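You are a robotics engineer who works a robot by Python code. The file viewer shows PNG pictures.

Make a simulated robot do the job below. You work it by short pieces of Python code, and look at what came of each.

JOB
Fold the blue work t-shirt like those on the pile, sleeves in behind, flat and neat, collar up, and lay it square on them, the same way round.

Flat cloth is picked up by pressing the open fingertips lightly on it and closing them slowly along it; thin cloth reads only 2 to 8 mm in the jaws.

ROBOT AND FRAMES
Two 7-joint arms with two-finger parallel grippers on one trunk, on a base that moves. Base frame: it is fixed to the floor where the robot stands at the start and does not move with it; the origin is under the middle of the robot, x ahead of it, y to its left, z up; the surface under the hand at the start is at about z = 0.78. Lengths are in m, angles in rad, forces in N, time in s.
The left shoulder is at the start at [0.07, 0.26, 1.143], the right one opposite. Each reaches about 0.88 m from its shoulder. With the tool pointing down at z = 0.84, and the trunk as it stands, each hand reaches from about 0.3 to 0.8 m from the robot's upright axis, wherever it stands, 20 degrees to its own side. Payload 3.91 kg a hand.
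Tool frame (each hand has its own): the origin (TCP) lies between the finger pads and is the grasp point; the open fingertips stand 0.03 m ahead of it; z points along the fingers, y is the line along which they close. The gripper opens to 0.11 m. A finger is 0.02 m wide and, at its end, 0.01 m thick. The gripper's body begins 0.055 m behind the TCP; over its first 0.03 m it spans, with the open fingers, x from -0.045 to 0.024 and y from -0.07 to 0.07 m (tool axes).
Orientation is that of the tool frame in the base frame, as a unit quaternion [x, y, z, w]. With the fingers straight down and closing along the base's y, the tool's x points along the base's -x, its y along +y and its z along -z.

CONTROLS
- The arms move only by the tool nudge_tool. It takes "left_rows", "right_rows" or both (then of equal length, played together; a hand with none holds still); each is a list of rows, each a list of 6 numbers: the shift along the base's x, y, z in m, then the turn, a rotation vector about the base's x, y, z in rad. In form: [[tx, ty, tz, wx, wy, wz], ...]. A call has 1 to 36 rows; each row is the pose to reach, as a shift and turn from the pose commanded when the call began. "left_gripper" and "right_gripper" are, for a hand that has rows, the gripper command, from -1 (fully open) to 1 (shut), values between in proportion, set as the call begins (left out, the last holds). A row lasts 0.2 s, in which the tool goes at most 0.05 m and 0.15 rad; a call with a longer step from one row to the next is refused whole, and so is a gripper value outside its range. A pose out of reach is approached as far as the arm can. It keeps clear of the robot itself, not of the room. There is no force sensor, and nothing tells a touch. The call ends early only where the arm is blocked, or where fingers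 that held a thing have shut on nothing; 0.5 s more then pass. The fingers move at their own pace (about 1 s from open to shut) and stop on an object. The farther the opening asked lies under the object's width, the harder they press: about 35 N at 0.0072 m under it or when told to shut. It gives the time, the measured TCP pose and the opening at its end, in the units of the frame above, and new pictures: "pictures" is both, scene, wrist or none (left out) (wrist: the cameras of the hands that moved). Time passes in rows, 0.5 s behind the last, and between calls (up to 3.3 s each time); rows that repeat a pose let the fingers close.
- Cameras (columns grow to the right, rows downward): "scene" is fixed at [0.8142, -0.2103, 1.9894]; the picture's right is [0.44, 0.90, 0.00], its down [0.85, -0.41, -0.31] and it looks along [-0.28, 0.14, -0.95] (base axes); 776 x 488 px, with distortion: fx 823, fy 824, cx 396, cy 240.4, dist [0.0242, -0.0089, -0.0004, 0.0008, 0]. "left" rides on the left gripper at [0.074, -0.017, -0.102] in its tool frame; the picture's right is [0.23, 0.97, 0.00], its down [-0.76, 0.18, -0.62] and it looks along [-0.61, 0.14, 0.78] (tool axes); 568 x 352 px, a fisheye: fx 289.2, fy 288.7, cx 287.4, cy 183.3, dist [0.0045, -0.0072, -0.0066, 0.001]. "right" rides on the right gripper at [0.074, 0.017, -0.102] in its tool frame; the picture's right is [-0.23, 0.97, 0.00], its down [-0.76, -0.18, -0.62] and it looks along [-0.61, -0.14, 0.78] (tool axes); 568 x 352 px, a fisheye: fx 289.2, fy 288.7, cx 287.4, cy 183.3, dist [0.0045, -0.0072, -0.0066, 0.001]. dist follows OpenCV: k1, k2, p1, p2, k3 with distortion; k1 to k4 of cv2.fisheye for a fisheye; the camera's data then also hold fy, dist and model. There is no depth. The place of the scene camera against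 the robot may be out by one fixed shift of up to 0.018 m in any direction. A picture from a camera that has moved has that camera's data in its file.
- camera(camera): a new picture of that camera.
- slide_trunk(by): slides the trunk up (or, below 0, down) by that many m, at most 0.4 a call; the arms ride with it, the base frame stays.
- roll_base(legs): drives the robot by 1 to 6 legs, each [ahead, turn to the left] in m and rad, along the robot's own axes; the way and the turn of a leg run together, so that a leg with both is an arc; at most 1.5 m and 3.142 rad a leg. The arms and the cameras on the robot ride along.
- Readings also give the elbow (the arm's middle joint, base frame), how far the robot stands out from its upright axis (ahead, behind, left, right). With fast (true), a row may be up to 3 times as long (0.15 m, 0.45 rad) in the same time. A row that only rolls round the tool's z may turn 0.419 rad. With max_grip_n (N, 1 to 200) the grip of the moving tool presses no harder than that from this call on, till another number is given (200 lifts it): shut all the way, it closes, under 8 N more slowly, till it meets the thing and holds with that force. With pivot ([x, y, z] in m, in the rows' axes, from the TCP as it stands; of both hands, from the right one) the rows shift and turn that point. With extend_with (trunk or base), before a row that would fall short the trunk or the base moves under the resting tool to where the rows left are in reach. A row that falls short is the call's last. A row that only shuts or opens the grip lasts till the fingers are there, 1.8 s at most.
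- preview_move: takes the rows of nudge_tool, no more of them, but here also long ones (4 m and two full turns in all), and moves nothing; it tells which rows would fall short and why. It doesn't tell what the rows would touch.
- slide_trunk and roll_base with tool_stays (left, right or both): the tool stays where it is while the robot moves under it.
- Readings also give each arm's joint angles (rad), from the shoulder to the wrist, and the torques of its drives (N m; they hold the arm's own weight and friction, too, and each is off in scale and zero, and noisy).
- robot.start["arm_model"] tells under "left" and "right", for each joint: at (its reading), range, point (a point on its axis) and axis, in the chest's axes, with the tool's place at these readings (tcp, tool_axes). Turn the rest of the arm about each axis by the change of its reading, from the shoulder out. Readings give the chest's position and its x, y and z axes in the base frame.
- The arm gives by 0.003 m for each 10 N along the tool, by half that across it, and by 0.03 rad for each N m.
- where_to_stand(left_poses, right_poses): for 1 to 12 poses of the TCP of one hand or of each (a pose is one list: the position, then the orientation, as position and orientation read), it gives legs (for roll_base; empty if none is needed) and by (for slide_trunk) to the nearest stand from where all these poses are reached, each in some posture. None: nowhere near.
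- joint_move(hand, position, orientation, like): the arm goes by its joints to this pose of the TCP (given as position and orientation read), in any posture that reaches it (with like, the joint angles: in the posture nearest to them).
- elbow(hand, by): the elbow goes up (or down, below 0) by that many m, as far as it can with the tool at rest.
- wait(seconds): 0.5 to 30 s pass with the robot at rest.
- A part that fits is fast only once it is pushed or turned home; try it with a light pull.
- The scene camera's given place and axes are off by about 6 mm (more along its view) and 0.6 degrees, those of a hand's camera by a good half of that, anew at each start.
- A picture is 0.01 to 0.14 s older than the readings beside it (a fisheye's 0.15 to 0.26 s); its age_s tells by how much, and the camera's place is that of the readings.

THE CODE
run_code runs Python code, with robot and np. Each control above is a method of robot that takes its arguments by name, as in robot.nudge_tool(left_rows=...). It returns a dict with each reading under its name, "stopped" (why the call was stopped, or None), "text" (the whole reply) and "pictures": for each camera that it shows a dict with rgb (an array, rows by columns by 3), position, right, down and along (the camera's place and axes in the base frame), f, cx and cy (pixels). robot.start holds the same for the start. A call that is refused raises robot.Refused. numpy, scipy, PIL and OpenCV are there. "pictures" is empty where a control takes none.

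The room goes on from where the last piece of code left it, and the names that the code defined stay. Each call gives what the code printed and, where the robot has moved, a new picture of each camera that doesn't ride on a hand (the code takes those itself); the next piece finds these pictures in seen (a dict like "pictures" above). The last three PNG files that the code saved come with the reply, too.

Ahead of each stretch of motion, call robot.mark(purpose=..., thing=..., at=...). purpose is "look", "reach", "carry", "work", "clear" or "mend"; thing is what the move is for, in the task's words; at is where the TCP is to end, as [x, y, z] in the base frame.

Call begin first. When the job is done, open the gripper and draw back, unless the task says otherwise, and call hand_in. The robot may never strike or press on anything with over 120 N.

Request:
begin()

```text
The code runs in /workdir/runs/start0.
clock: 0.0
left_position: [0.3125, 0.0518, 1.0693]
left_orientation: [0.0, 1.0, 0.0, 0.0]
left_finger_gap: 0.11
left_joint angles: [2.204, 0.159, -1.475, 2.311, -1.244, 0.579, -2.431]
left_joint torques: [15.66, 3.58, 5.75, -3.49, 0.15, 0.25, -0.07]
left_elbow: [0.373, 0.29, 1.37]
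right_position: [0.5836, -0.3037, 0.9914]
right_orientation: [0.0, 1.0, -0.001, -0.001]
right_finger_gap: 0.11
right_joint angles: [2.096, 0.511, -2.187, 1.508, -1.264, 0.475, 2.498]
right_joint torques: [24.89, -0.89, 5.46, -5.55, 0.06, 0.15, -0.09]
right_elbow: [0.375, -0.423, 1.299]
trunk travel left (down, up): [-0.653, 0.287]
robot x, y, heading: [-0.0011, -0.002, 0.001]
stands out: [0.64, 0.28, 0.36, 0.51]
chest position: [0.0002, -0.0001, 1.143]
chest axes: [[1.0, -0.0001, -0.0002], [0.0001, 1.0, 0.0001], [0.0002, -0.0001, 1.0]]
at 0 s; pictures: scene
```

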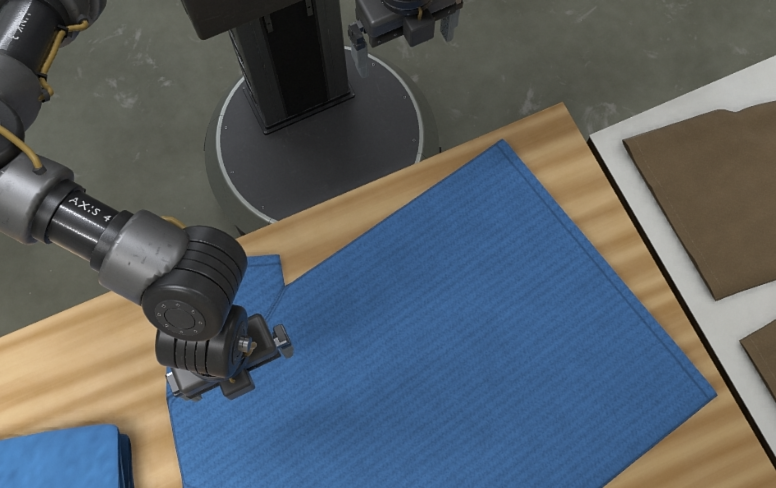

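```python
import numpy as np, cv2
from PIL import Image
print(robot.start.keys())
print(robot.start['arm_model'])
P={}
for c in ['scene','left','right']:
    r=robot.camera(camera=c)
    p=r['pictures'][c]; P[c]=p
    print(c,{k:v for k,v in p.items() if k!='rgb'})
    Image.fromarray(p['rgb']).resize((p['rgb'].shape[1]*2,p['rgb'].shape[0]*2),Image.LANCZOS).save(f'{c}0.png')
```

```text
dict_keys(['stopped', 'text', 'clock', 'left_position', 'left_orientation', 'left_finger_gap', 'left_joint angles', 'left_joint torques', 'left_elbow', 'right_position', 'right_orientation', 'right_finger_gap', 'right_joint angles', 'right_joint torques', 'right_elbow', 'trunk travel left (down, up)', 'robot x, y, heading', 'stands out', 'chest position', 'chest axes', 'pictures', 'arm_model'])
{'left': {'at': [2.20453, 0.15882, -1.47411, 2.31134, -1.24477, 0.57962, -2.43072], 'range': [[-1.15192, 2.96706], [-0.40143, 2.56563], [-2.56563, 2.56563], [0.03491, 2.51327], [-1.46608, 1.46608], [-2.00713, 2.00713], [-3.00197, 3.00197]], 'point': [[0.0698, 0.1879, 0.0001], [0.0698, 0.2603, 0.0001], [0.1601, 0.2782, 0.0665], [0.373, 0.2896, 0.2267], [0.28, 0.0796, 0.1814], [0.3122, 0.0519, 0.1165], [0.3122, 0.0519, 0.0615]], 'axis': [[0.0, -1.0, 0.0001], [-0.5923, 0.0001, 0.8057], [-0.7956, -0.1582, -0.5849], [0.6019, -0.0954, -0.7929], [-0.6342, 0.5463, -0.5471], [0.6525, 0.7578, 0.0001], [0.0005, -0.0006, 1.0]], 'slides': [False, False, False, False, False, False, False], 'tcp': [0.3121, 0.052, -0.0735], 'tool_axes': [[-1.0, 0.0, 0.0005], [0.0, 1.0, 0.0006], [-0.0005, 0.0006, -1.0]]}, 'right': {'at': [2.09649, 0.51103, -2.18725, 1.50709, -1.26327, 0.47438, 2.49774], 'range': [[-1.15192, 2.96706], [-0.40143, 2.56563], [-2.56563, 2.56563], [0.03491, 2.51327], [-1.46608, 1.46608], [-2.00713, 2.00713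], [-3.00197, 3.00197]], 'point': [[0.0698, -0.1877, 0.0001], [0.0698, -0.26, 0.0001], [0.1554, -0.3156, 0.0498], [0.3749, -0.423, 0.1565], [0.5553, -0.282, 0.1077], [0.5835, -0.3033, 0.0387], [0.5834, -0.3034, -0.0163]], 'axis': [[0.0, -1.0, 0.0001], [0.502, -0.0001, -0.8649], [0.7543, -0.4891, 0.4379], [-0.165, 0.5043, 0.8476], [0.7124, -0.5334, 0.4561], [0.6001, 0.7999, -0.0019], [-0.0018, -0.0011, -1.0]], 'slides': [False, False, False, False, False, False, False], 'tcp': [0.5832, -0.3035, -0.1513], 'tool_axes': [[-1.0, -0.0002, 0.0018], [-0.0002, 1.0, -0.0011], [-0.0018, -0.0011, -1.0]]}}
scene {'position': array([ 0.8142, -0.2103,  1.9894]), 'right': array([0.4357, 0.9001, 0.    ]), 'down': array([ 0.855 , -0.4139, -0.3125]), 'along': array([-0.2813,  0.1362, -0.9499]), 'f': 823.0, 'cx': 396.0, 'cy': 240.4, 'fy': 824.0, 'dist': array([ 0.0242, -0.0089, -0.0004,  0.0008,  0.    ]), 'model': 'radial', 'age_s': 0.027}
left {'position': array([0.2382, 0.0342, 1.1712]), 'right': array([-0.2271,  0.9739,  0.0015]), 'down': array([0.7617, 0.1767, 0.6234]), 'along': array([ 0.6069,  0.1427, -0.782 ]), 'f': 289.2, 'cx': 287.4, 'cy': 183.3, 'fy': 288.7, 'dist': array([ 0.0045, -0.0072, -0.0066,  0.001 ]), 'model': 'fisheye', 'age_s': 0.203}
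right {'position': array([ 0.5094, -0.2868,  1.0934]), 'right': array([ 2.271e-01,  9.739e-01, -8.000e-04]), 'down': array([ 0.7625, -0.1773,  0.6222]), 'along': array([ 0.6059, -0.1418, -0.7828]), 'f': 289.2, 'cx': 287.4, 'cy': 183.3, 'fy': 288.7, 'dist': array([ 0.0045, -0.0072, -0.0066,  0.001 ]), 'model': 'fisheye', 'age_s': 0.188}
at 0 s; pictures: scene0.png, left0.png, right0.png
```

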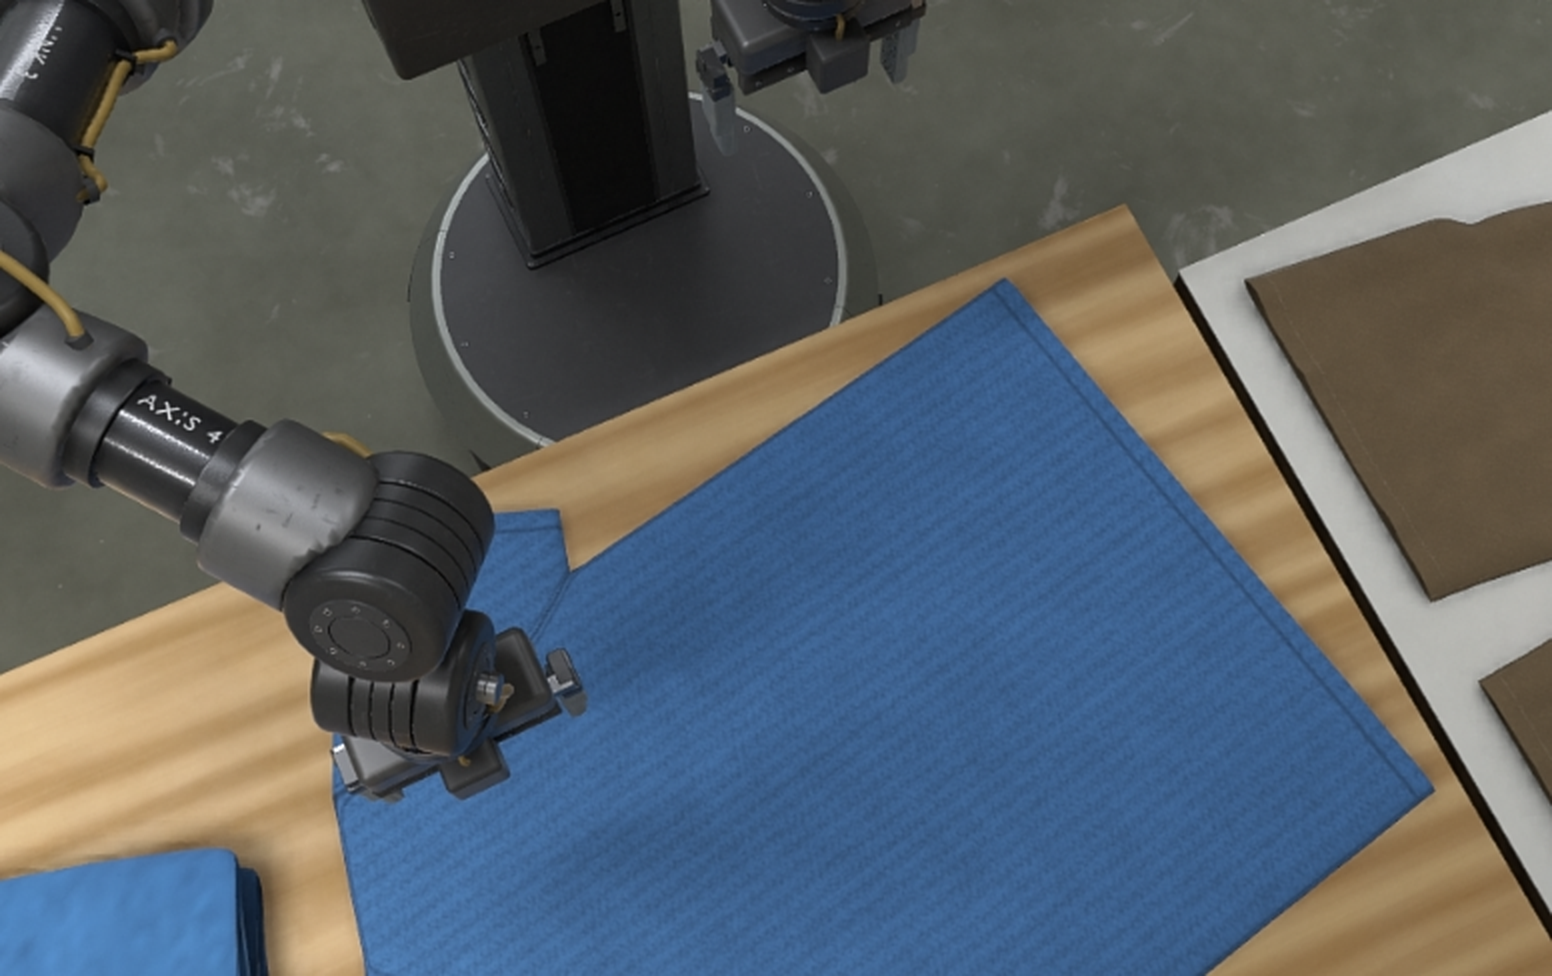

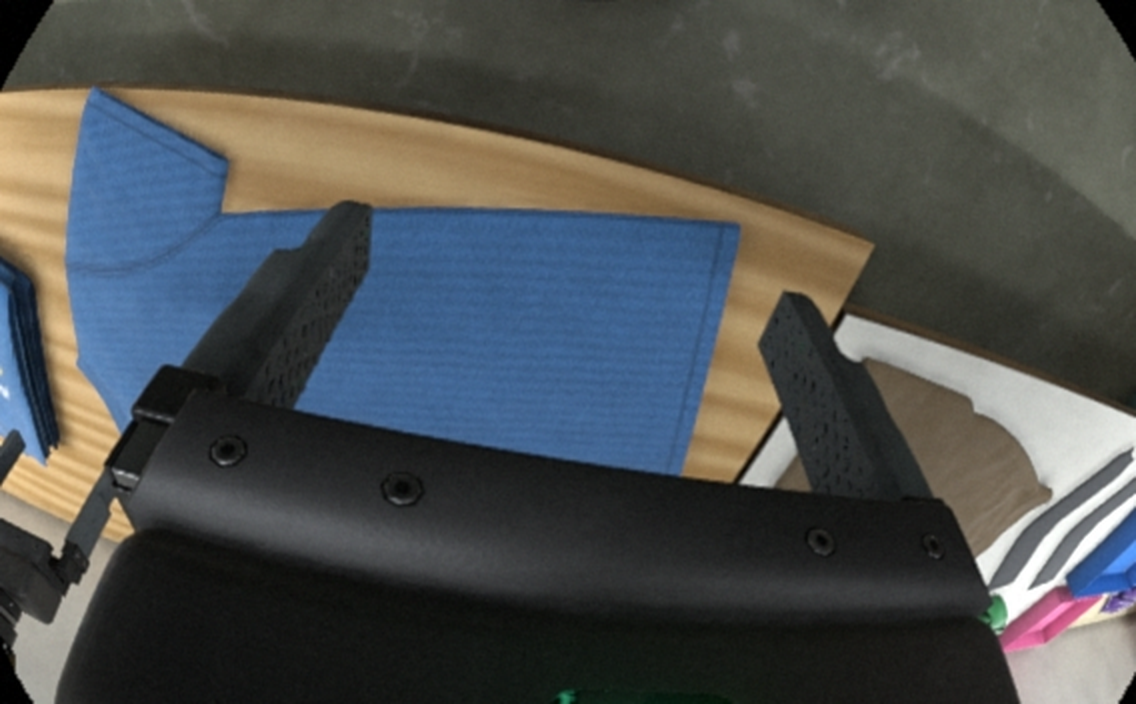

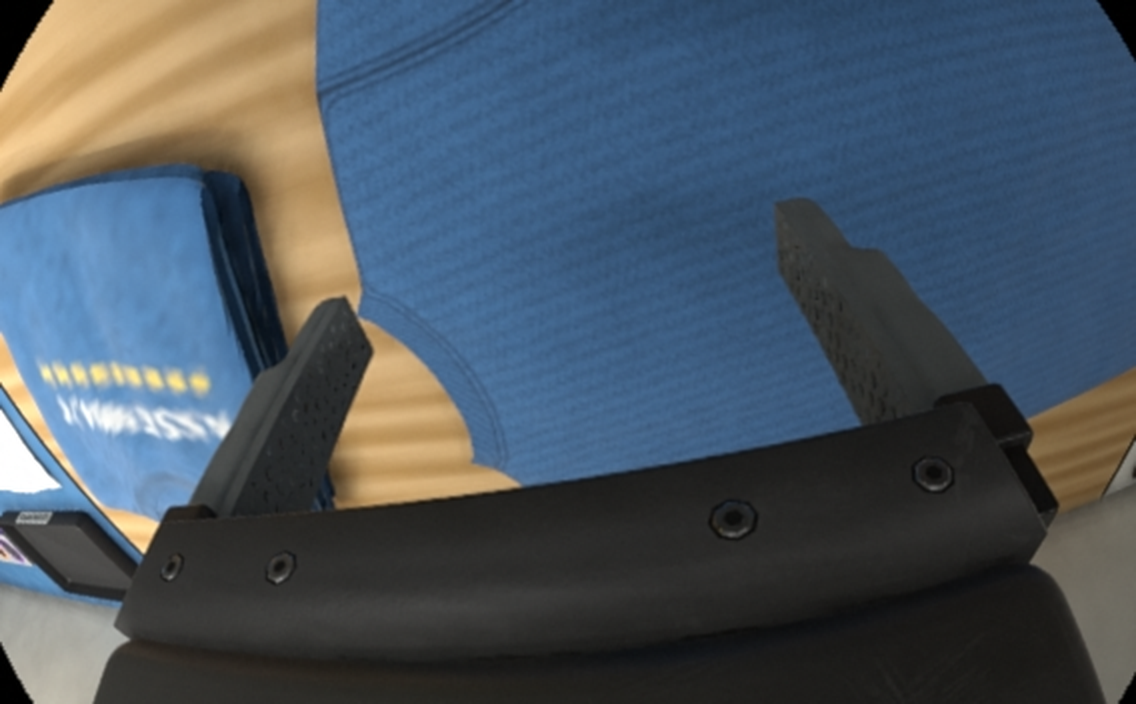

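```python
def proj(p, X):
    X=np.asarray(X,float); d=X-p['position']
    x=d@p['right']; y=d@p['down']; z=d@p['along']
    k=p['dist']
    if p['model']=='fisheye':
        r=np.hypot(x,y); th=np.arctan2(r,z)
        td=th*(1+k[0]*th**2+k[1]*th**4+k[2]*th**6+k[3]*th**8)
        s=td/np.maximum(r,1e-9)
        u=p['f']*x*s+p['cx']; v=p['fy']*y*s+p['cy']
        u=np.where(th>1.35,-1e4,u)
    else:
        a=x/z;b=y/z;r2=a*a+b*b
        rad=1+k[0]*r2+k[1]*r2**2+k[4]*r2**3
        u=p['f']*(a*rad+2*k[2]*a*b+k[3]*(r2+2*a*a))+p['cx']
        v=p['fy']*(b*rad+k[2]*(r2+2*b*b)+2*k[3]*a*b)+p['cy']
    return np.stack([u,v],-1)
def ray(p,u,v):
    K=np.array([[p['f'],0,p['cx']],[0,p['fy'],p['cy']],[0,0,1]])
    pt=np.array([[[u,v]]],float)
    if p['model']=='fisheye':
        xd=(u-p['cx'])/p['f']; yd=(v-p['cy'])/p['fy']; td=np.hypot(xd,yd); th=td;k=p['dist']
        for _ in range(30):
            th=td/(1+k[0]*th**2+k[1]*th**4+k[2]*th**6+k[3]*th**8)
        s=np.sin(th)/max(td,1e-9)
        c=np.array([xd*s,yd*s,np.cos(th)])
    else:
        n=cv2.undistortPoints(pt,K,np.array(p['dist']))[0,0]; c=np.array([n[0],n[1],1]);c/=np.linalg.norm(c)
    return c[0]*p['right']+c[1]*p['down']+c[2]*p['along']
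def hit(p,u,v,z=0.78):
    d=ray(p,u,v); return p['position']+d*(z-p['position'][2])/d[2]
def tri(obs):
    A=np.zeros((3,3));b=np.zeros(3)
    for p,u,v in obs:
        d=ray(p,u,v);M=np.eye(3)-np.outer(d,d);A+=M;b+=M@p['position']
    X=np.linalg.solve(A,b)
    return X,[np.round(proj(p,X)-[u,v],1) for p,u,v in obs]
def ortho(p,z=0.78,xr=(0.2,1.3),yr=(-1.0,0.6),res=0.00125,grid=0.1,name=None,marks=()):
    # picture: up = +x, left = +y
    xs=np.arange(xr[1],xr[0],-res); ys=np.arange(yr[1],yr[0],-res)
    Y,X=np.meshgrid(ys,xs)
    uv=proj(p,np.stack([X,Y,np.full_like(X,z)],-1)).astype(np.float32)
    im=cv2.remap(p['rgb'],uv[...,0],uv[...,1],cv2.INTER_CUBIC).copy()
    if grid:
        ov=im.copy()
        for x in np.arange(np.ceil(xr[0]/grid)*grid,xr[1],grid):
            r=int(round((xr[1]-x)/res)); cv2.line(ov,(0,r),(im.shape[1],r),(255,255,255),1)
        for y in np.arange(np.ceil(yr[0]/grid)*grid,yr[1],grid):
            c=int(round((yr[1]-y)/res)); cv2.line(ov,(c,0),(c,im.shape[0]),(255,255,255),1)
        im=cv2.addWeighted(ov,0.3,im,0.7,0)
        for x in np.arange(np.ceil(xr[0]/grid)*grid,xr[1],grid):
            r=int(round((xr[1]-x)/res)); cv2.putText(im,f'{x:.2f}',(2,r-2),0,0.45,(255,255,0),1)
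        for y in np.arange(np.ceil(yr[0]/grid)*grid,yr[1],grid):
            c=int(round((yr[1]-y)/res)); cv2.putText(im,f'{y:.2f}',(c+2,12),0,0.45,(255,255,0),1)
    for m in marks:
        cv2.circle(im,(int(round((yr[1]-m[1])/res)),int(round((xr[1]-m[0])/res))),4,(255,0,0),1)
    if name: Image.fromarray(im).save(name)
    return im
for c in P: ortho(P[c],name=f'o_{c}.png')
```

```text
at 0 s; pictures: o_scene.png, o_left.png, o_right.png
```

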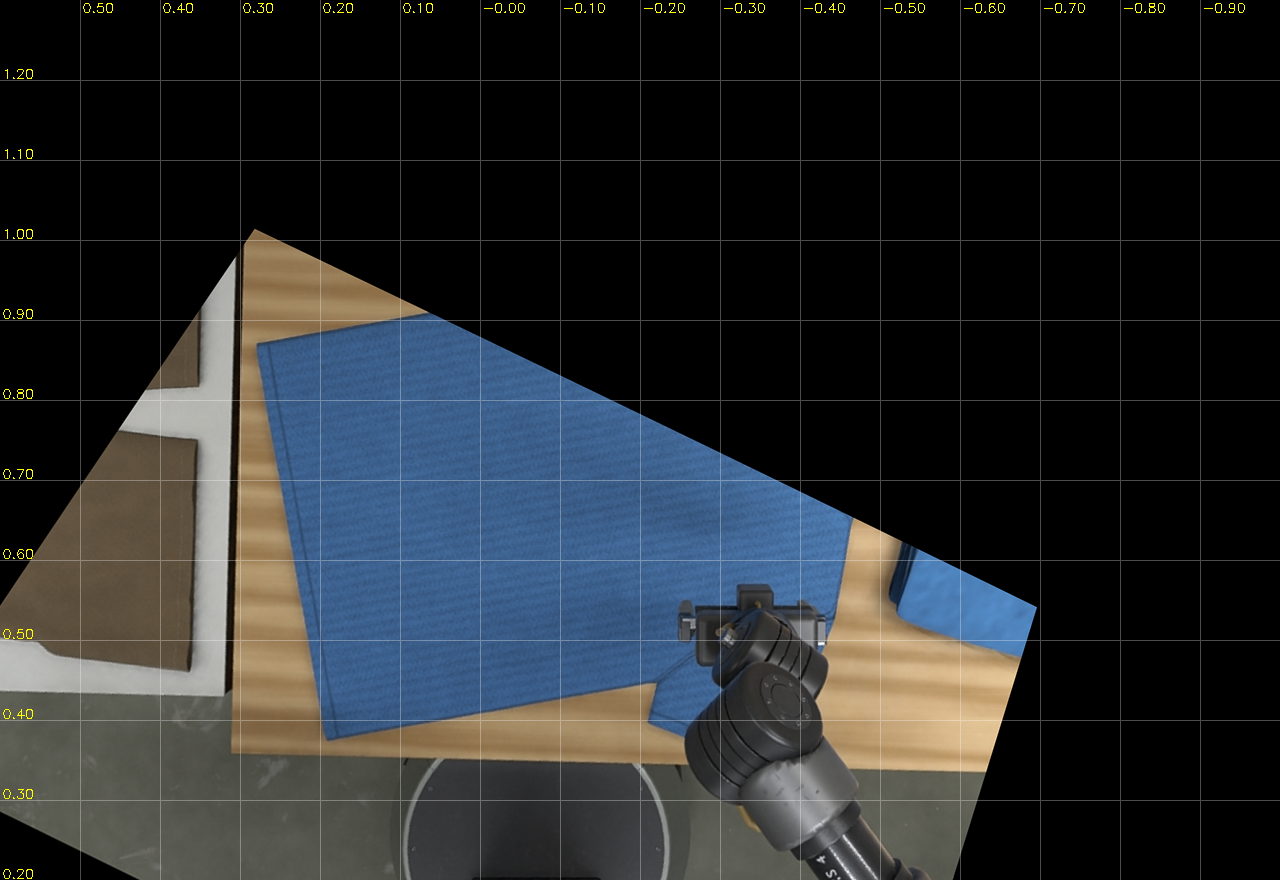

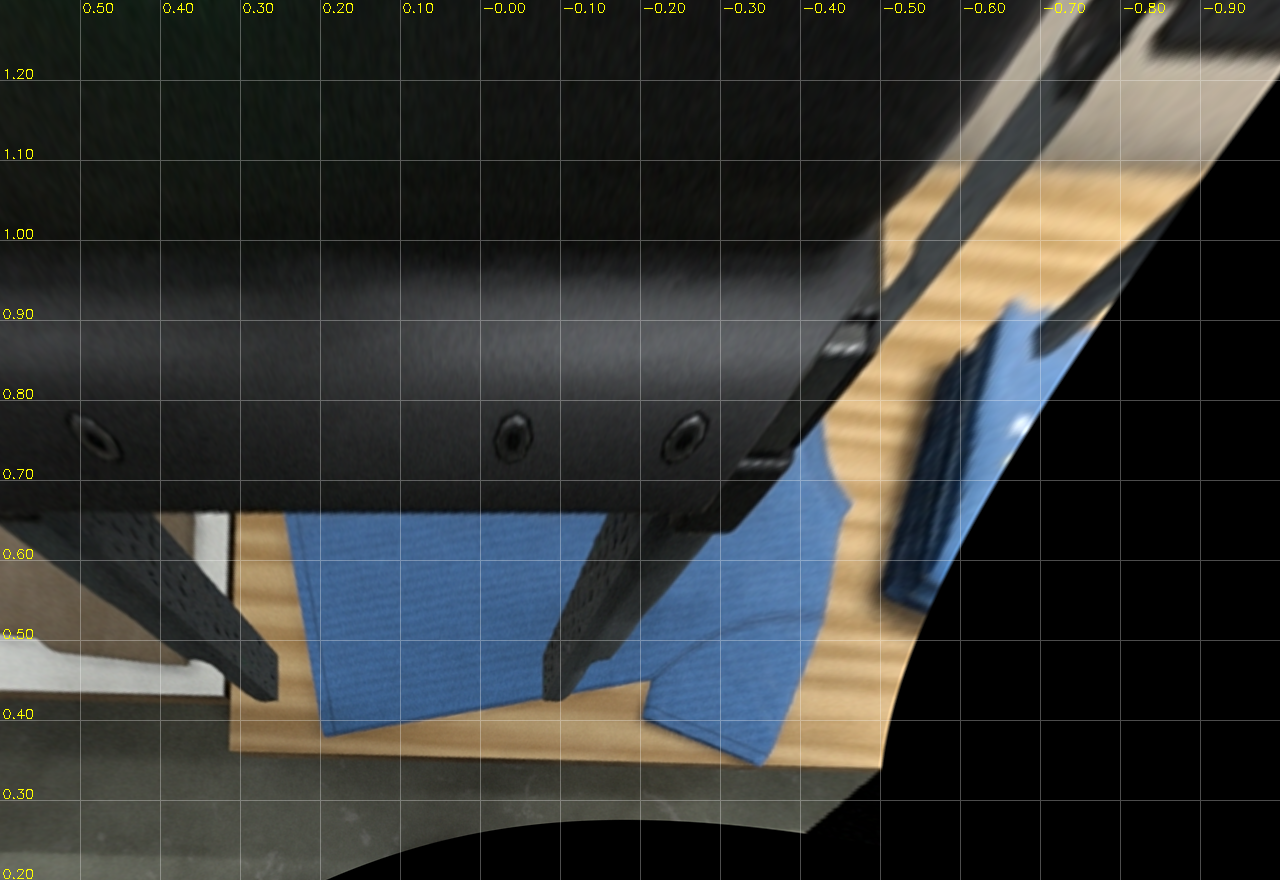

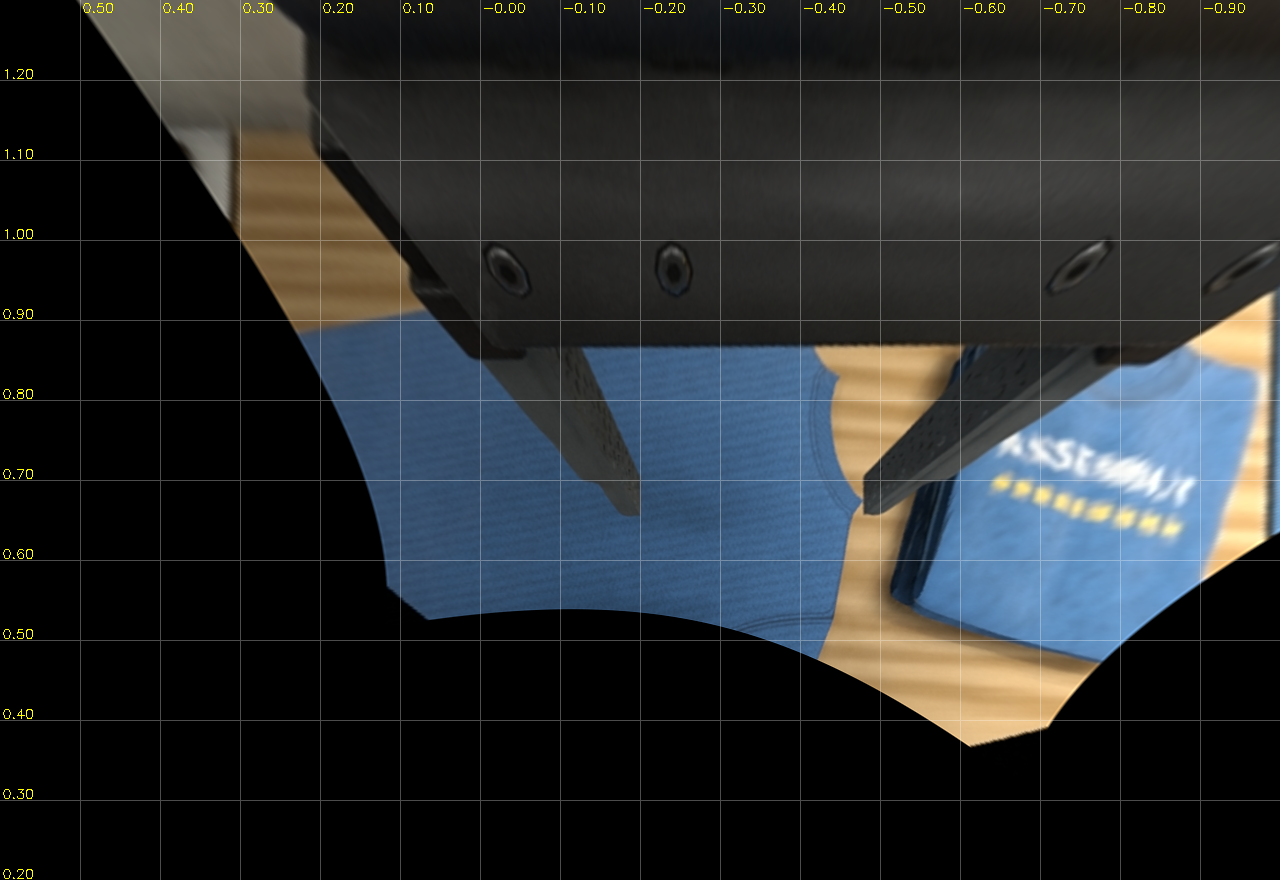

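```python
def avg(c,n=6):
    acc=[]
    for i in range(n):
        p=robot.camera(camera=c)['pictures'][c]; acc.append(p['rgb'].astype(float))
    p=dict(p); p['rgb']=np.clip(np.mean(acc,0),0,255).astype(np.uint8); return p
def crop(p,u0,v0,u1,v1,s=5,name=None,step=20,gain=1.0,marks=()):
    im=p['rgb'][v0:v1,u0:u1]
    im=np.clip(255*(im/255.)**(1/gain),0,255).astype(np.uint8)
    im=cv2.resize(im,None,fx=s,fy=s,interpolation=cv2.INTER_CUBIC).copy()
    for u in range((u0//step+1)*step,u1,step):
        c=int((u-u0+.5)*s); cv2.line(im,(c,0),(c,8),(255,255,0),1); cv2.putText(im,str(u),(c-12,20),0,0.4,(255,255,0),1)
    for v in range((v0//step+1)*step,v1,step):
        r=int((v-v0+.5)*s); cv2.line(im,(0,r),(8,r),(255,255,0),1); cv2.putText(im,str(v),(10,r+4),0,0.4,(255,255,0),1)
    for m in marks:
        q=proj(p,m); cv2.circle(im,(int((q[0]-u0+.5)*s),int((q[1]-v0+.5)*s)),4,(255,0,0),1)
    if name: Image.fromarray(im).save(name)
    return im
P0={c:avg(c) for c in ['scene','left','right']}
crop(P0['right'],0,60,280,320,4,'a.png',gain=1.3)
crop(P0['scene'],0,380,220,488,6,'b.png',gain=1.3)
crop(P0['left'],0,30,140,290,4,'c.png',gain=1.3)
print(robot.wait.__doc__)
```

```text
None
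at 0 s; pictures: a.png, b.png, c.png
```

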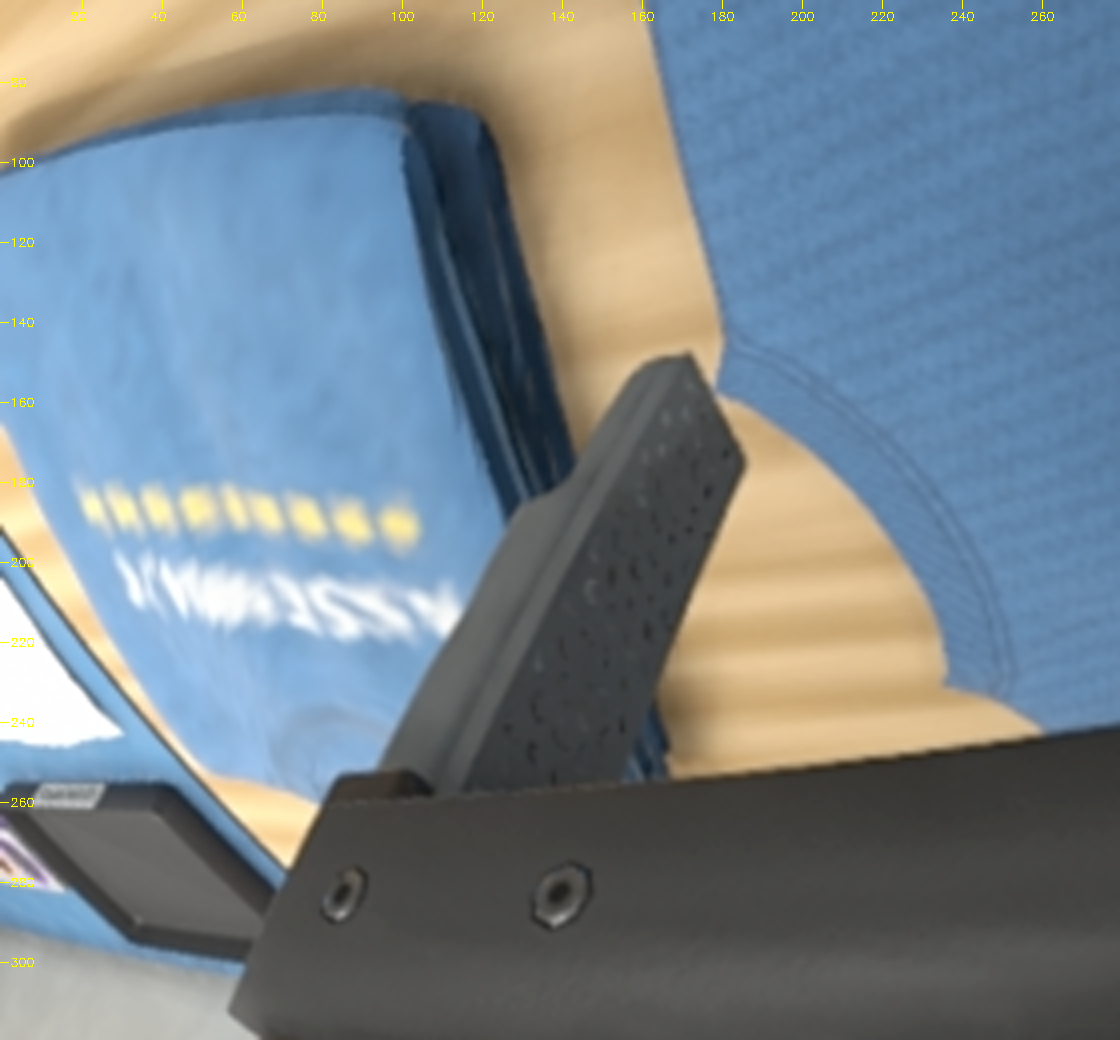

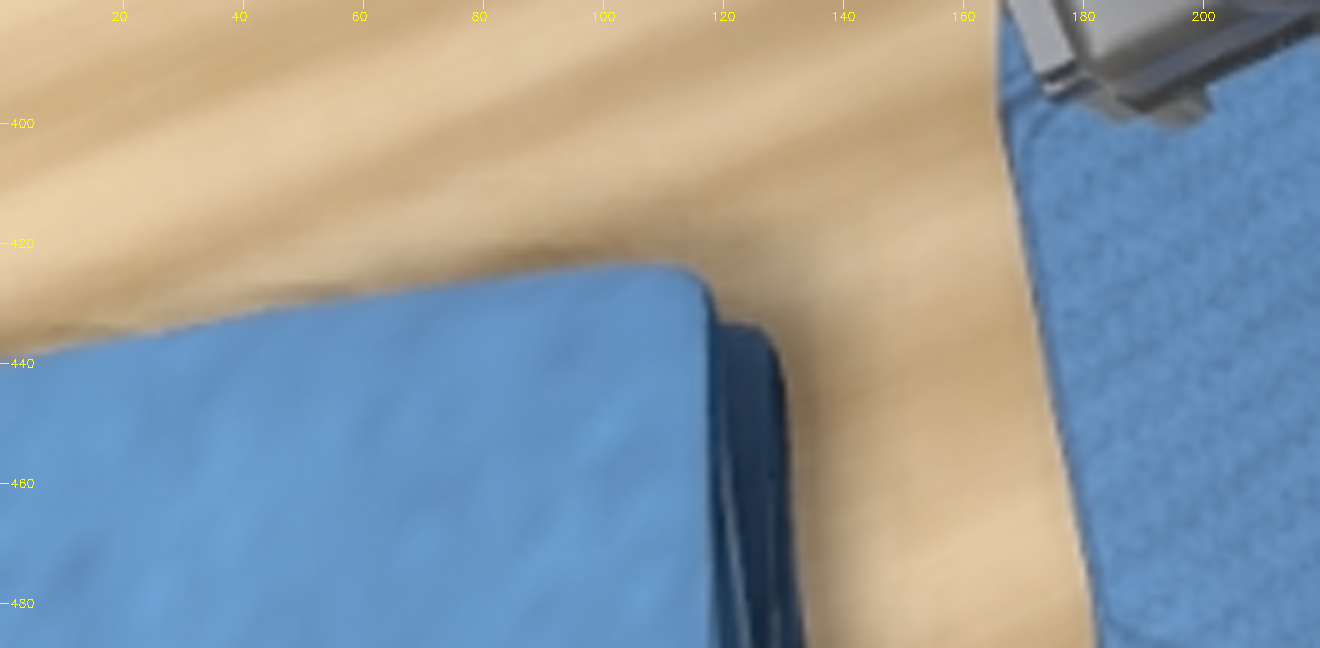

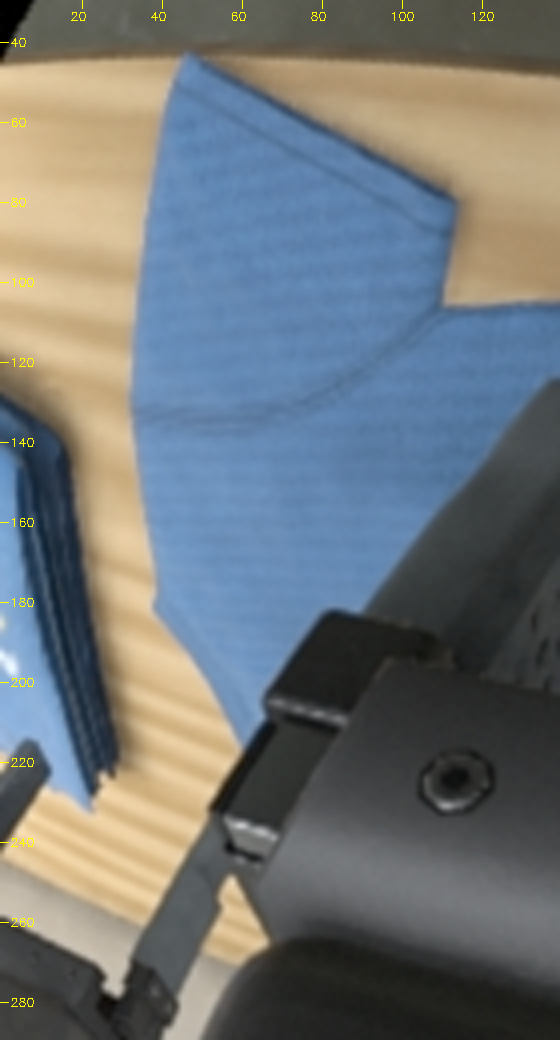

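```python
S,L,R=P0['scene'],P0['left'],P0['right']
np.set_printoptions(precision=4,suppress=True,linewidth=150)
print('pile top near-left',tri([(S,115,426),(R,100,90),(L,3,143)]))
print('pile top near-left',tri([(S,115,426),(R,100,90)]))
print('pile bottom near-left',tri([(S,127,436),(R,121,90),(L,15,139)]))
print('shoulder seam',tri([(S,166,398),(R,159,47),(L,32.5,132)]))
print('neck',tri([(R,179,158),(L,38,181)]))
print('armpit',tri([(S,285,286),(L,110,106)]))
print('cuff low',tri([(S,279,254.5),(L,114,80)]))
print('hem near',tri([(S,502,139),(L,369.5,112)]))
print('table corner',tri([(S,563,102),(L,437,122)]))
for z in (0.81,0.82,0.83):
    print(z)
    for n,(p,u,v) in dict(nl=(R,100,90),nl_s=(S,115,426),near=(R,0,103),near_s=(S,0,439),right1=(R,0,165),fr=(R,50,253),left=(R,126,190),fl=(L,22,232)).items():
        print('  ',n,hit(p,u,v,z))
ortho(R,z=0.82,xr=(0.4,1.0),yr=(-1.0,-0.4),res=0.0007,grid=0.05,name='a.png')
```

```text
pile top near-left (array([ 0.543 , -0.5121,  0.8159]), [array([1.2, 1. ]), array([ 1.3, -0.8]), array([-1.2, -0.4])])
pile top near-left (array([ 0.5423, -0.5116,  0.8201]), [array([0.5, 0.1]), array([-0.5, -0.1])])
pile bottom near-left (array([ 0.5571, -0.5105,  0.7789]), [array([2. , 2.1]), array([ 0.8, -2.4]), array([-1.5, -0.1])])
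shoulder seam (array([ 0.5295, -0.4404,  0.7754]), [array([2.9, 1.2]), array([1.4, 0.3]), array([-2.1, -1.4])])
neck (array([ 0.6883, -0.4892,  0.7587]), [array([0.7, 0.6]), array([-0.2, -0.4])])
armpit (array([ 0.4496, -0.2178,  0.7773]), [array([2.2, 0.5]), array([-1.6, -1.1])])
cuff low (array([ 0.4009, -0.2058,  0.7799]), [array([2.5, 0.7]), array([-1.9, -1.4])])
hem near (array([0.3778, 0.191 , 0.7856]), [array([ 0.7, -0.4]), array([-0.8, -0.3])])
table corner (array([0.3616, 0.3119, 0.7819]), [array([ 0.3, -0.2]), array([-0.3, -0.1])])
0.81
   nl [ 0.5438 -0.5192  0.81  ]
   nl_s [ 0.5395 -0.5147  0.81  ]
   near [ 0.4771 -0.7292  0.81  ]
   near_s [ 0.4864 -0.6639  0.81  ]
   right1 [ 0.5676 -0.8417  0.81  ]
   fr [ 0.8046 -0.9141  0.81  ]
   left [ 0.6884 -0.5658  0.81  ]
   fl [ 0.8683 -0.6079  0.81  ]
0.82
   nl [ 0.5426 -0.511   0.82  ]
   nl_s [ 0.5418 -0.5121  0.82  ]
   near [ 0.4782 -0.7136  0.82  ]
   near_s [ 0.4892 -0.66    0.82  ]
   right1 [ 0.5655 -0.8222  0.82  ]
   fr [ 0.7941 -0.8919  0.82  ]
   left [ 0.6821 -0.5559  0.82  ]
   fl [ 0.8509 -0.5902  0.82  ]
0.83
   nl [ 0.5414 -0.5028  0.83  ]
   nl_s [ 0.5441 -0.5095  0.83  ]
   near [ 0.4793 -0.698   0.83  ]
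   near_s [ 0.4919 -0.6562  0.83  ]
   right1 [ 0.5635 -0.8026  0.83  ]
   fr [ 0.7837 -0.8698  0.83  ]
   left [ 0.6758 -0.5461  0.83  ]
   fl [ 0.8334 -0.5724  0.83  ]
at 0 s; pictures: a.png
```

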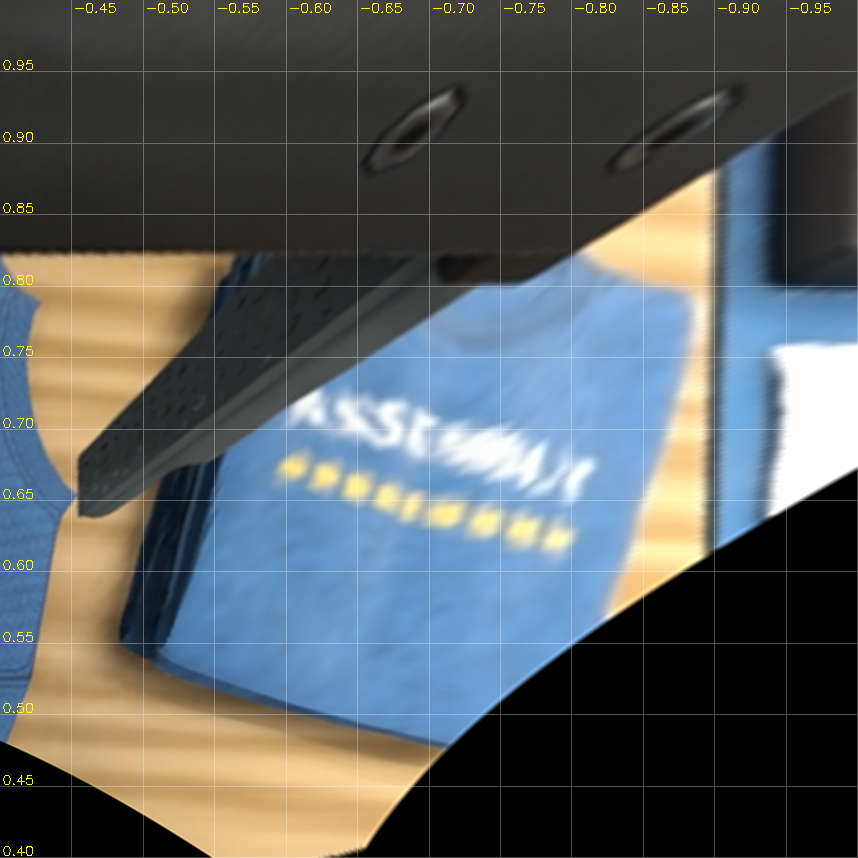

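```python
from scipy.spatial.transform import Rotation as Rot, Slerp
ZT=0.78
A_=np.array([0.378,0.191]); B_=hit(S,717,395.5,0.781)[:2]; print(B_)
C_=(A_+B_)/2; W=(B_-A_)/np.linalg.norm(B_-A_); U=np.array([W[1],-W[0]])
print(C_,W,U,np.linalg.norm(B_-A_),np.degrees(np.arctan2(W[1],W[0])))
def st(X): d=np.asarray(X)[:2]-C_; return np.array([d@U,d@W])
def xy(s,t,z=None):
    q=C_+s*U+t*W
    return q if z is None else np.array([q[0],q[1],z])
for n,(p,u,v) in dict(hemn_s=(S,502,139),hemn_l=(L,369.5,112),arm_s=(S,285,286),arm_l=(L,110,106),cl_s=(S,279,254.5),cl_l=(L,114,80),ct_l=(L,46.5,42.5),sh_s=(S,166,398),sh_r=(R,159,47),sh_l=(L,32.5,132),nk_r=(R,179,158),nk_l=(L,38,181),nk2_r=(R,235.5,231),far_s=(S,604,487)).items():
    X=hit(p,u,v,0.781); print(n,X,st(X))
def Rz(a): return Rot.from_rotvec([0,0,a])
R0=Rot.from_quat([0,1,0,0])
W3=np.r_[W,0];U3=np.r_[U,0]; yawW=np.arctan2(W[1],W[0])
def tipR(tip,Rm): return np.asarray(tip)-0.03*Rm.apply([0,0,1])
Rs=Rz(yawW+np.pi/2)*R0
print(Rs.as_matrix())
def tilt(Rm,d,a):
    # tilt fingers toward horizontal direction d by a
    ax=np.cross([0,0,-1],d); return Rot.from_rotvec(ax/np.linalg.norm(ax)*a)*Rm
def pose(tip,Rm): return list(tipR(tip,Rm))+list(Rm.as_quat())
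ln=[pose(xy(.03,-.22,.78),Rs),pose(xy(.03,-.06,.795),tilt(Rs,-W3,.75))]
rn=[pose(xy(.49,-.31,.78),Rs),pose(xy(.49,.02,.795),tilt(Rs,-W3,.75))]
lf=[pose(xy(.03,.22,.78),Rs),pose(xy(.03,.06,.795),tilt(Rs,W3,.75))]
rf=[pose(xy(.49,.31,.78),Rs),pose(xy(.49,-.02,.795),tilt(Rs,W3,.75))]
for a,b in ((ln,rn),(lf,rf),(ln+lf,rn+rf)):
    print(robot.where_to_stand(left_poses=a,right_poses=b)['text'])
```

```text
[0.8718 0.2785]
[0.6249 0.2348] [0.9847 0.1745] [ 0.1745 -0.9847] 0.501456108811903 10.049800236992938
hemn_s [0.3762 0.1912 0.781 ] [-0.0005 -0.2524]
hemn_l [0.3796 0.1943 0.781 ] [-0.003  -0.2486]
arm_s [ 0.4484 -0.2204  0.781 ] [ 0.4174 -0.2532]
arm_l [ 0.4493 -0.2123  0.781 ] [ 0.4096 -0.2509]
cl_s [ 0.3985 -0.2088  0.781 ] [ 0.3973 -0.3003]
cl_l [ 0.4026 -0.2017  0.781 ] [ 0.3909 -0.295 ]
ct_l [ 0.3416 -0.348   0.781 ] [ 0.5243 -0.3806]
sh_s [ 0.5274 -0.4424  0.781 ] [ 0.6498 -0.2142]
sh_r [ 0.5282 -0.4392  0.781 ] [ 0.6467 -0.2128]
sh_l [ 0.528  -0.4274  0.781 ] [ 0.6351 -0.2109]
nk_r [ 0.6753 -0.4763  0.781 ] [ 0.709  -0.0744]
nk_l [ 0.6652 -0.4605  0.781 ] [ 0.6916 -0.0816]
nk2_r [ 0.8287 -0.4481  0.781 ] [0.708  0.0816]
far_s [0.9108 0.0669 0.781 ] [0.2151 0.2522]
[[ 0.1745 -0.9847  0.    ]
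 [-0.9847 -0.1745  0.    ]
 [-0.      0.     -1.    ]]
legs: [[0.375, 0.0]]
by: 0.2
legs: [[0.375, 0.0]]
by: 0.1
legs: None
by: None
at 0 s; pictures: scene
```

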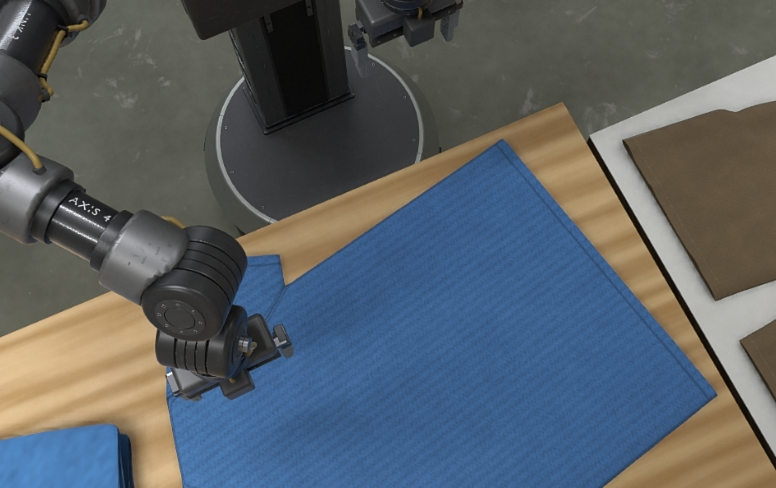

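```python
from scipy.optimize import least_squares
AM=robot.start['arm_model']
def rod(a,t):
    K=np.array([[0,-a[2],a[1]],[a[2],0,-a[0]],[-a[1],a[0],0]]); return np.eye(3)+np.sin(t)*K+(1-np.cos(t))*K@K
MD={h:dict(at=np.array(m['at']),rng=np.array(m['range']),pt=np.array(m['point']),ax=np.array(m['axis'])/np.linalg.norm(m['axis'],axis=1)[:,None],tcp=np.array(m['tcp']),R=Rot.from_matrix(np.array(m['tool_axes']).T).as_matrix()) for h,m in AM.items()}
def fk(h,q,jac=False):
    m=MD[h]; Rr=np.eye(3); t=np.zeros(3); pts=[];axs=[]
    for i in range(7):
        pts.append(Rr@m['pt'][i]+t); axs.append(Rr@m['ax'][i])
        Ri=rod(m['ax'][i],q[i]-m['at'][i]); t=Rr@(m['pt'][i]-Ri@m['pt'][i])+t; Rr=Rr@Ri
    p=Rr@m['tcp']+t; Rm=Rr@m['R']
    if jac:
        pts=np.array(pts);axs=np.array(axs)
        return p,Rm,np.vstack([np.cross(axs,p-pts).T,axs.T]),pts
    return p,Rm
def ik(h,p,Rm,q0,it=60,mg=0.05):
    m=MD[h]; lo=m['rng'][:,0]+mg; hi=m['rng'][:,1]-mg; q=np.clip(q0,lo,hi)
    for _ in range(it):
        pp,RR,J,pts=fk(h,q,True)
        e=np.r_[p-pp,0.3*Rot.from_matrix(Rm@RR.T).as_rotvec()]; J=J.copy();J[3:]*=0.3
        if np.linalg.norm(e)<3e-4: break
        free=np.ones(7,bool)
        for k in range(3):
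            Jf=J*free; dq=Jf.T@np.linalg.solve(Jf@Jf.T+4e-4*np.eye(6),e)
            bad=((q<=lo+1e-6)&(dq<0))|((q>=hi-1e-6)&(dq>0))
            if not bad.any(): break
            free&=~bad
        dq*=min(1,0.3/max(np.abs(dq).max(),1e-9)); q=np.clip(q+dq,lo,hi)
    return q,np.linalg.norm(e),pts
def tochest(p,Rm,base,cz):
    Rb=Rz(base[2]); return Rb.inv().apply(np.asarray(p)-[base[0],base[1],cz]),(Rb.inv()*Rm).as_matrix()
rng=np.random.default_rng(0)
def reach(h,tip,Rm,base,cz,n=6):
    p,RR=tochest(tipR(tip,Rm),Rm,base,cz); best=None
    for k in range(n):
        q0=MD[h]['at'].copy()
        if k: q0[:6]+=rng.normal(0,0.5,6); q0[6]=rng.uniform(-2,2)
        else: q0[6]=0
        q,e,pts=ik(h,p,RR,q0)
        if best is None or e<best[1]: best=(q,e,pts)
        if e<1e-3: break
    return best
for h in MD: print(h,np.linalg.norm(np.diff(np.vstack([MD[h]['pt'],MD[h]['tcp']]),axis=0),axis=1))
import time;t0=time.time()
for cz in (1.0,1.143,1.3):
  for bx in (0,0.1,0.2,0.27):
    b=(bx,0,0); out=[]
    for h,tip,Rm in [('left',xy(.03,-.22,.78),Rs),('right',xy(.49,-.31,.78),Rs),
        ('left',xy(.03,-.06,.795),tilt(Rs,-W3,.4)),('right',xy(.49,.02,.795),tilt(Rs,-W3,.4)),
        ('left',xy(.03,-.06,.795),tilt(Rs,-W3,.75)),('right',xy(.49,.02,.795),tilt(Rs,-W3,.75)),
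        ('left',xy(.03,.22,.78),Rs),('right',xy(.49,.31,.78),Rs)]:
        out.append(round(reach(h,tip,Rm,b,cz)[1]*1000))
    print(cz,bx,out)
print(time.time()-t0)
```

```text
left [0.0724 0.1135 0.2667 0.2341 0.0776 0.055  0.135 ]
right [0.0723 0.1135 0.2666 0.2341 0.0775 0.055  0.135 ]
1.0 0 [0, 0, 0, 49, 65, 188, 110, 238]
1.0 0.1 [29, 51, 0, 43, 0, 125, 36, 168]
1.0 0.2 [104, 134, 0, 0, 0, 60, 0, 95]
1.0 0.27 [149, 190, 0, 0, 0, 15, 0, 37]
1.143 0 [0, 0, 0, 115, 50, 202, 115, 238]
1.143 0.1 [0, 18, 0, 41, 0, 115, 34, 164]
1.143 0.2 [65, 87, 0, 0, 0, 47, 0, 100]
1.143 0.27 [102, 126, 0, 0, 0, 1, 0, 37]
1.3 0 [0, 0, 11, 138, 92, 207, 143, 276]
1.3 0.1 [0, 0, 0, 65, 19, 146, 48, 202]
1.3 0.2 [0, 0, 0, 0, 0, 8, 0, 123]
1.3 0.27 [0, 0, 0, 0, 0, 21, 0, 70]
4.030311107635498
at 0 s; pictures: none, as the robot has not moved
```

```python
for z in (0.75,0.8,0.85,0.9,0.95,1.0): print('carriage',z,hit(S,202,39,z),hit(S,285,2,z),hit(S,181,0,z))
for z in (0.27,0.29,0.31): print('col',z,hit(S,266,133,z),hit(S,354,94,z),hit(S,243,88,z),'rim',hit(S,217,135,z),hit(S,423,135,z))
crop(S,160,0,480,240,4,'a.png',gain=1.8)
def test(items,b,cz):
    return [round(reach(h,tip,Rm,b,cz,n=4)[1]*1000) for h,tip,Rm in items]
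for a in (0.6,):
  near=[('left',xy(.022,-.225,.78),Rs),('right',xy(.495,-.32,.78),Rs),('left',xy(.022,-.08,.795),tilt(Rs,-W3,a)),('right',xy(.495,.02,.795),tilt(Rs,-W3,a))]
  far=[('left',xy(.022,.225,.78),Rs),('right',xy(.495,.32,.78),Rs),('left',xy(.022,.08,.795),tilt(Rs,W3,a)),('right',xy(.495,-.02,.795),tilt(Rs,W3,a))]
  for th in (0.2,0.35):
    for cz in (1.143,1.22,1.3):
        print('near',th,cz,[(d,test(near,(d*np.cos(th),d*np.sin(th),th),cz)) for d in (0.05,0.1,0.15,0.2)])
    for cz in (1.143,1.22,1.3):
        print('far',th,cz,[(d,test(far,(d*np.cos(th),d*np.sin(th),th),cz)) for d in (0.22,0.26,0.3,0.34)])
```

```text
carriage 0.75 [-0.0259 -0.1743  0.75  ] [-0.0316 -0.0164  0.75  ] [-0.114  -0.1785  0.75  ]
carriage 0.8 [ 0.008  -0.1758  0.8   ] [ 0.0025 -0.0243  0.8   ] [-0.0766 -0.1798  0.8   ]
carriage 0.85 [ 0.0419 -0.1772  0.85  ] [ 0.0366 -0.0321  0.85  ] [-0.0391 -0.181   0.85  ]
carriage 0.9 [ 0.0758 -0.1787  0.9   ] [ 0.0707 -0.0399  0.9   ] [-0.0017 -0.1823  0.9   ]
carriage 0.95 [ 0.1097 -0.1801  0.95  ] [ 0.1049 -0.0477  0.95  ] [ 0.0358 -0.1836  0.95  ]
carriage 1.0 [ 0.1436 -0.1816  1.    ] [ 0.139  -0.0556  1.    ] [ 0.0732 -0.1849  1.    ]
col 0.27 [-0.0584 -0.1195  0.27  ] [-0.061   0.1045  0.27  ] [-0.1881 -0.1226  0.27  ] rim [-0.1025 -0.2226  0.27  ] [0.1031 0.2028 0.27  ]
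col 0.29 [-0.0482 -0.1206  0.29  ] [-0.0508  0.1008  0.29  ] [-0.1764 -0.1237  0.29  ] rim [-0.0919 -0.2224  0.29  ] [0.1114 0.198  0.29  ]
col 0.31 [-0.0381 -0.1216  0.31  ] [-0.0407  0.0972  0.31  ] [-0.1648 -0.1247  0.31  ] rim [-0.0812 -0.2223  0.31  ] [0.1197 0.1932 0.31  ]
near 0.2 1.143 [(0.05, [0, 18, 15, 82]), (0.1, [0, 49, 0, 49]), (0.15, [0, 75, 0, 18]), (0.2, [18, 89, 0, 0])]
near 0.2 1.22 [(0.05, [0, 0, 31, 100]), (0.1, [0, 2, 0, 52]), (0.15, [0, 23, 0, 19]), (0.2, [0, 36, 0, 0])]
near 0.2 1.3 [(0.05, [0, 0, 51, 118]), (0.1, [0, 0, 11, 78]), (0.15, [0, 0, 0, 40]), (0.2, [0, 0, 0, 1])]
far 0.2 1.143 [(0.22, [0, 45, 0, 0]), (0.26, [0, 11, 0, 24]), (0.3, [0, 0, 0, 45]), (0.34, [0, 0, 4, 62])]
far 0.2 1.22 [(0.22, [0, 56, 0, 0]), (0.26, [0, 23, 0, 0]), (0.3, [0, 0, 0, 0]), (0.34, [0, 0, 2, 6])]
far 0.2 1.3 [(0.22, [24, 72, 0, 0]), (0.26, [0, 43, 0, 0]), (0.3, [0, 10, 0, 0]), (0.34, [0, 0, 0, 0])]
near 0.35 1.143 [(0.05, [0, 34, 45, 62]), (0.1, [0, 49, 14, 34]), (0.15, [0, 71, 0, 9]), (0.2, [0, 67, 0, 0])]
near 0.35 1.22 [(0.05, [0, 0, 56, 75]), (0.1, [0, 6, 26, 32]), (0.15, [0, 16, 1, 1]), (0.2, [0, 18, 0, 0])]
near 0.35 1.3 [(0.05, [0, 0, 74, 87]), (0.1, [0, 0, 44, 53]), (0.15, [0, 0, 18, 16]), (0.2, [0, 0, 0, 0])]
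far 0.35 1.143 [(0.22, [38, 27, 0, 0]), (0.26, [18, 0, 0, 14]), (0.3, [0, 0, 0, 26]), (0.34, [0, 0, 10, 32])]
far 0.35 1.22 [(0.22, [48, 34, 0, 0]), (0.26, [28, 3, 0, 0]), (0.3, [8, 0, 0, 0]), (0.34, [0, 0, 5, 0])]
far 0.35 1.3 [(0.22, [56, 53, 0, 0]), (0.26, [45, 24, 0, 0]), (0.3, [0, 0, 0, 0]), (0.34, [4, 0, 0, 0])]
at 0 s; pictures: a.png
```

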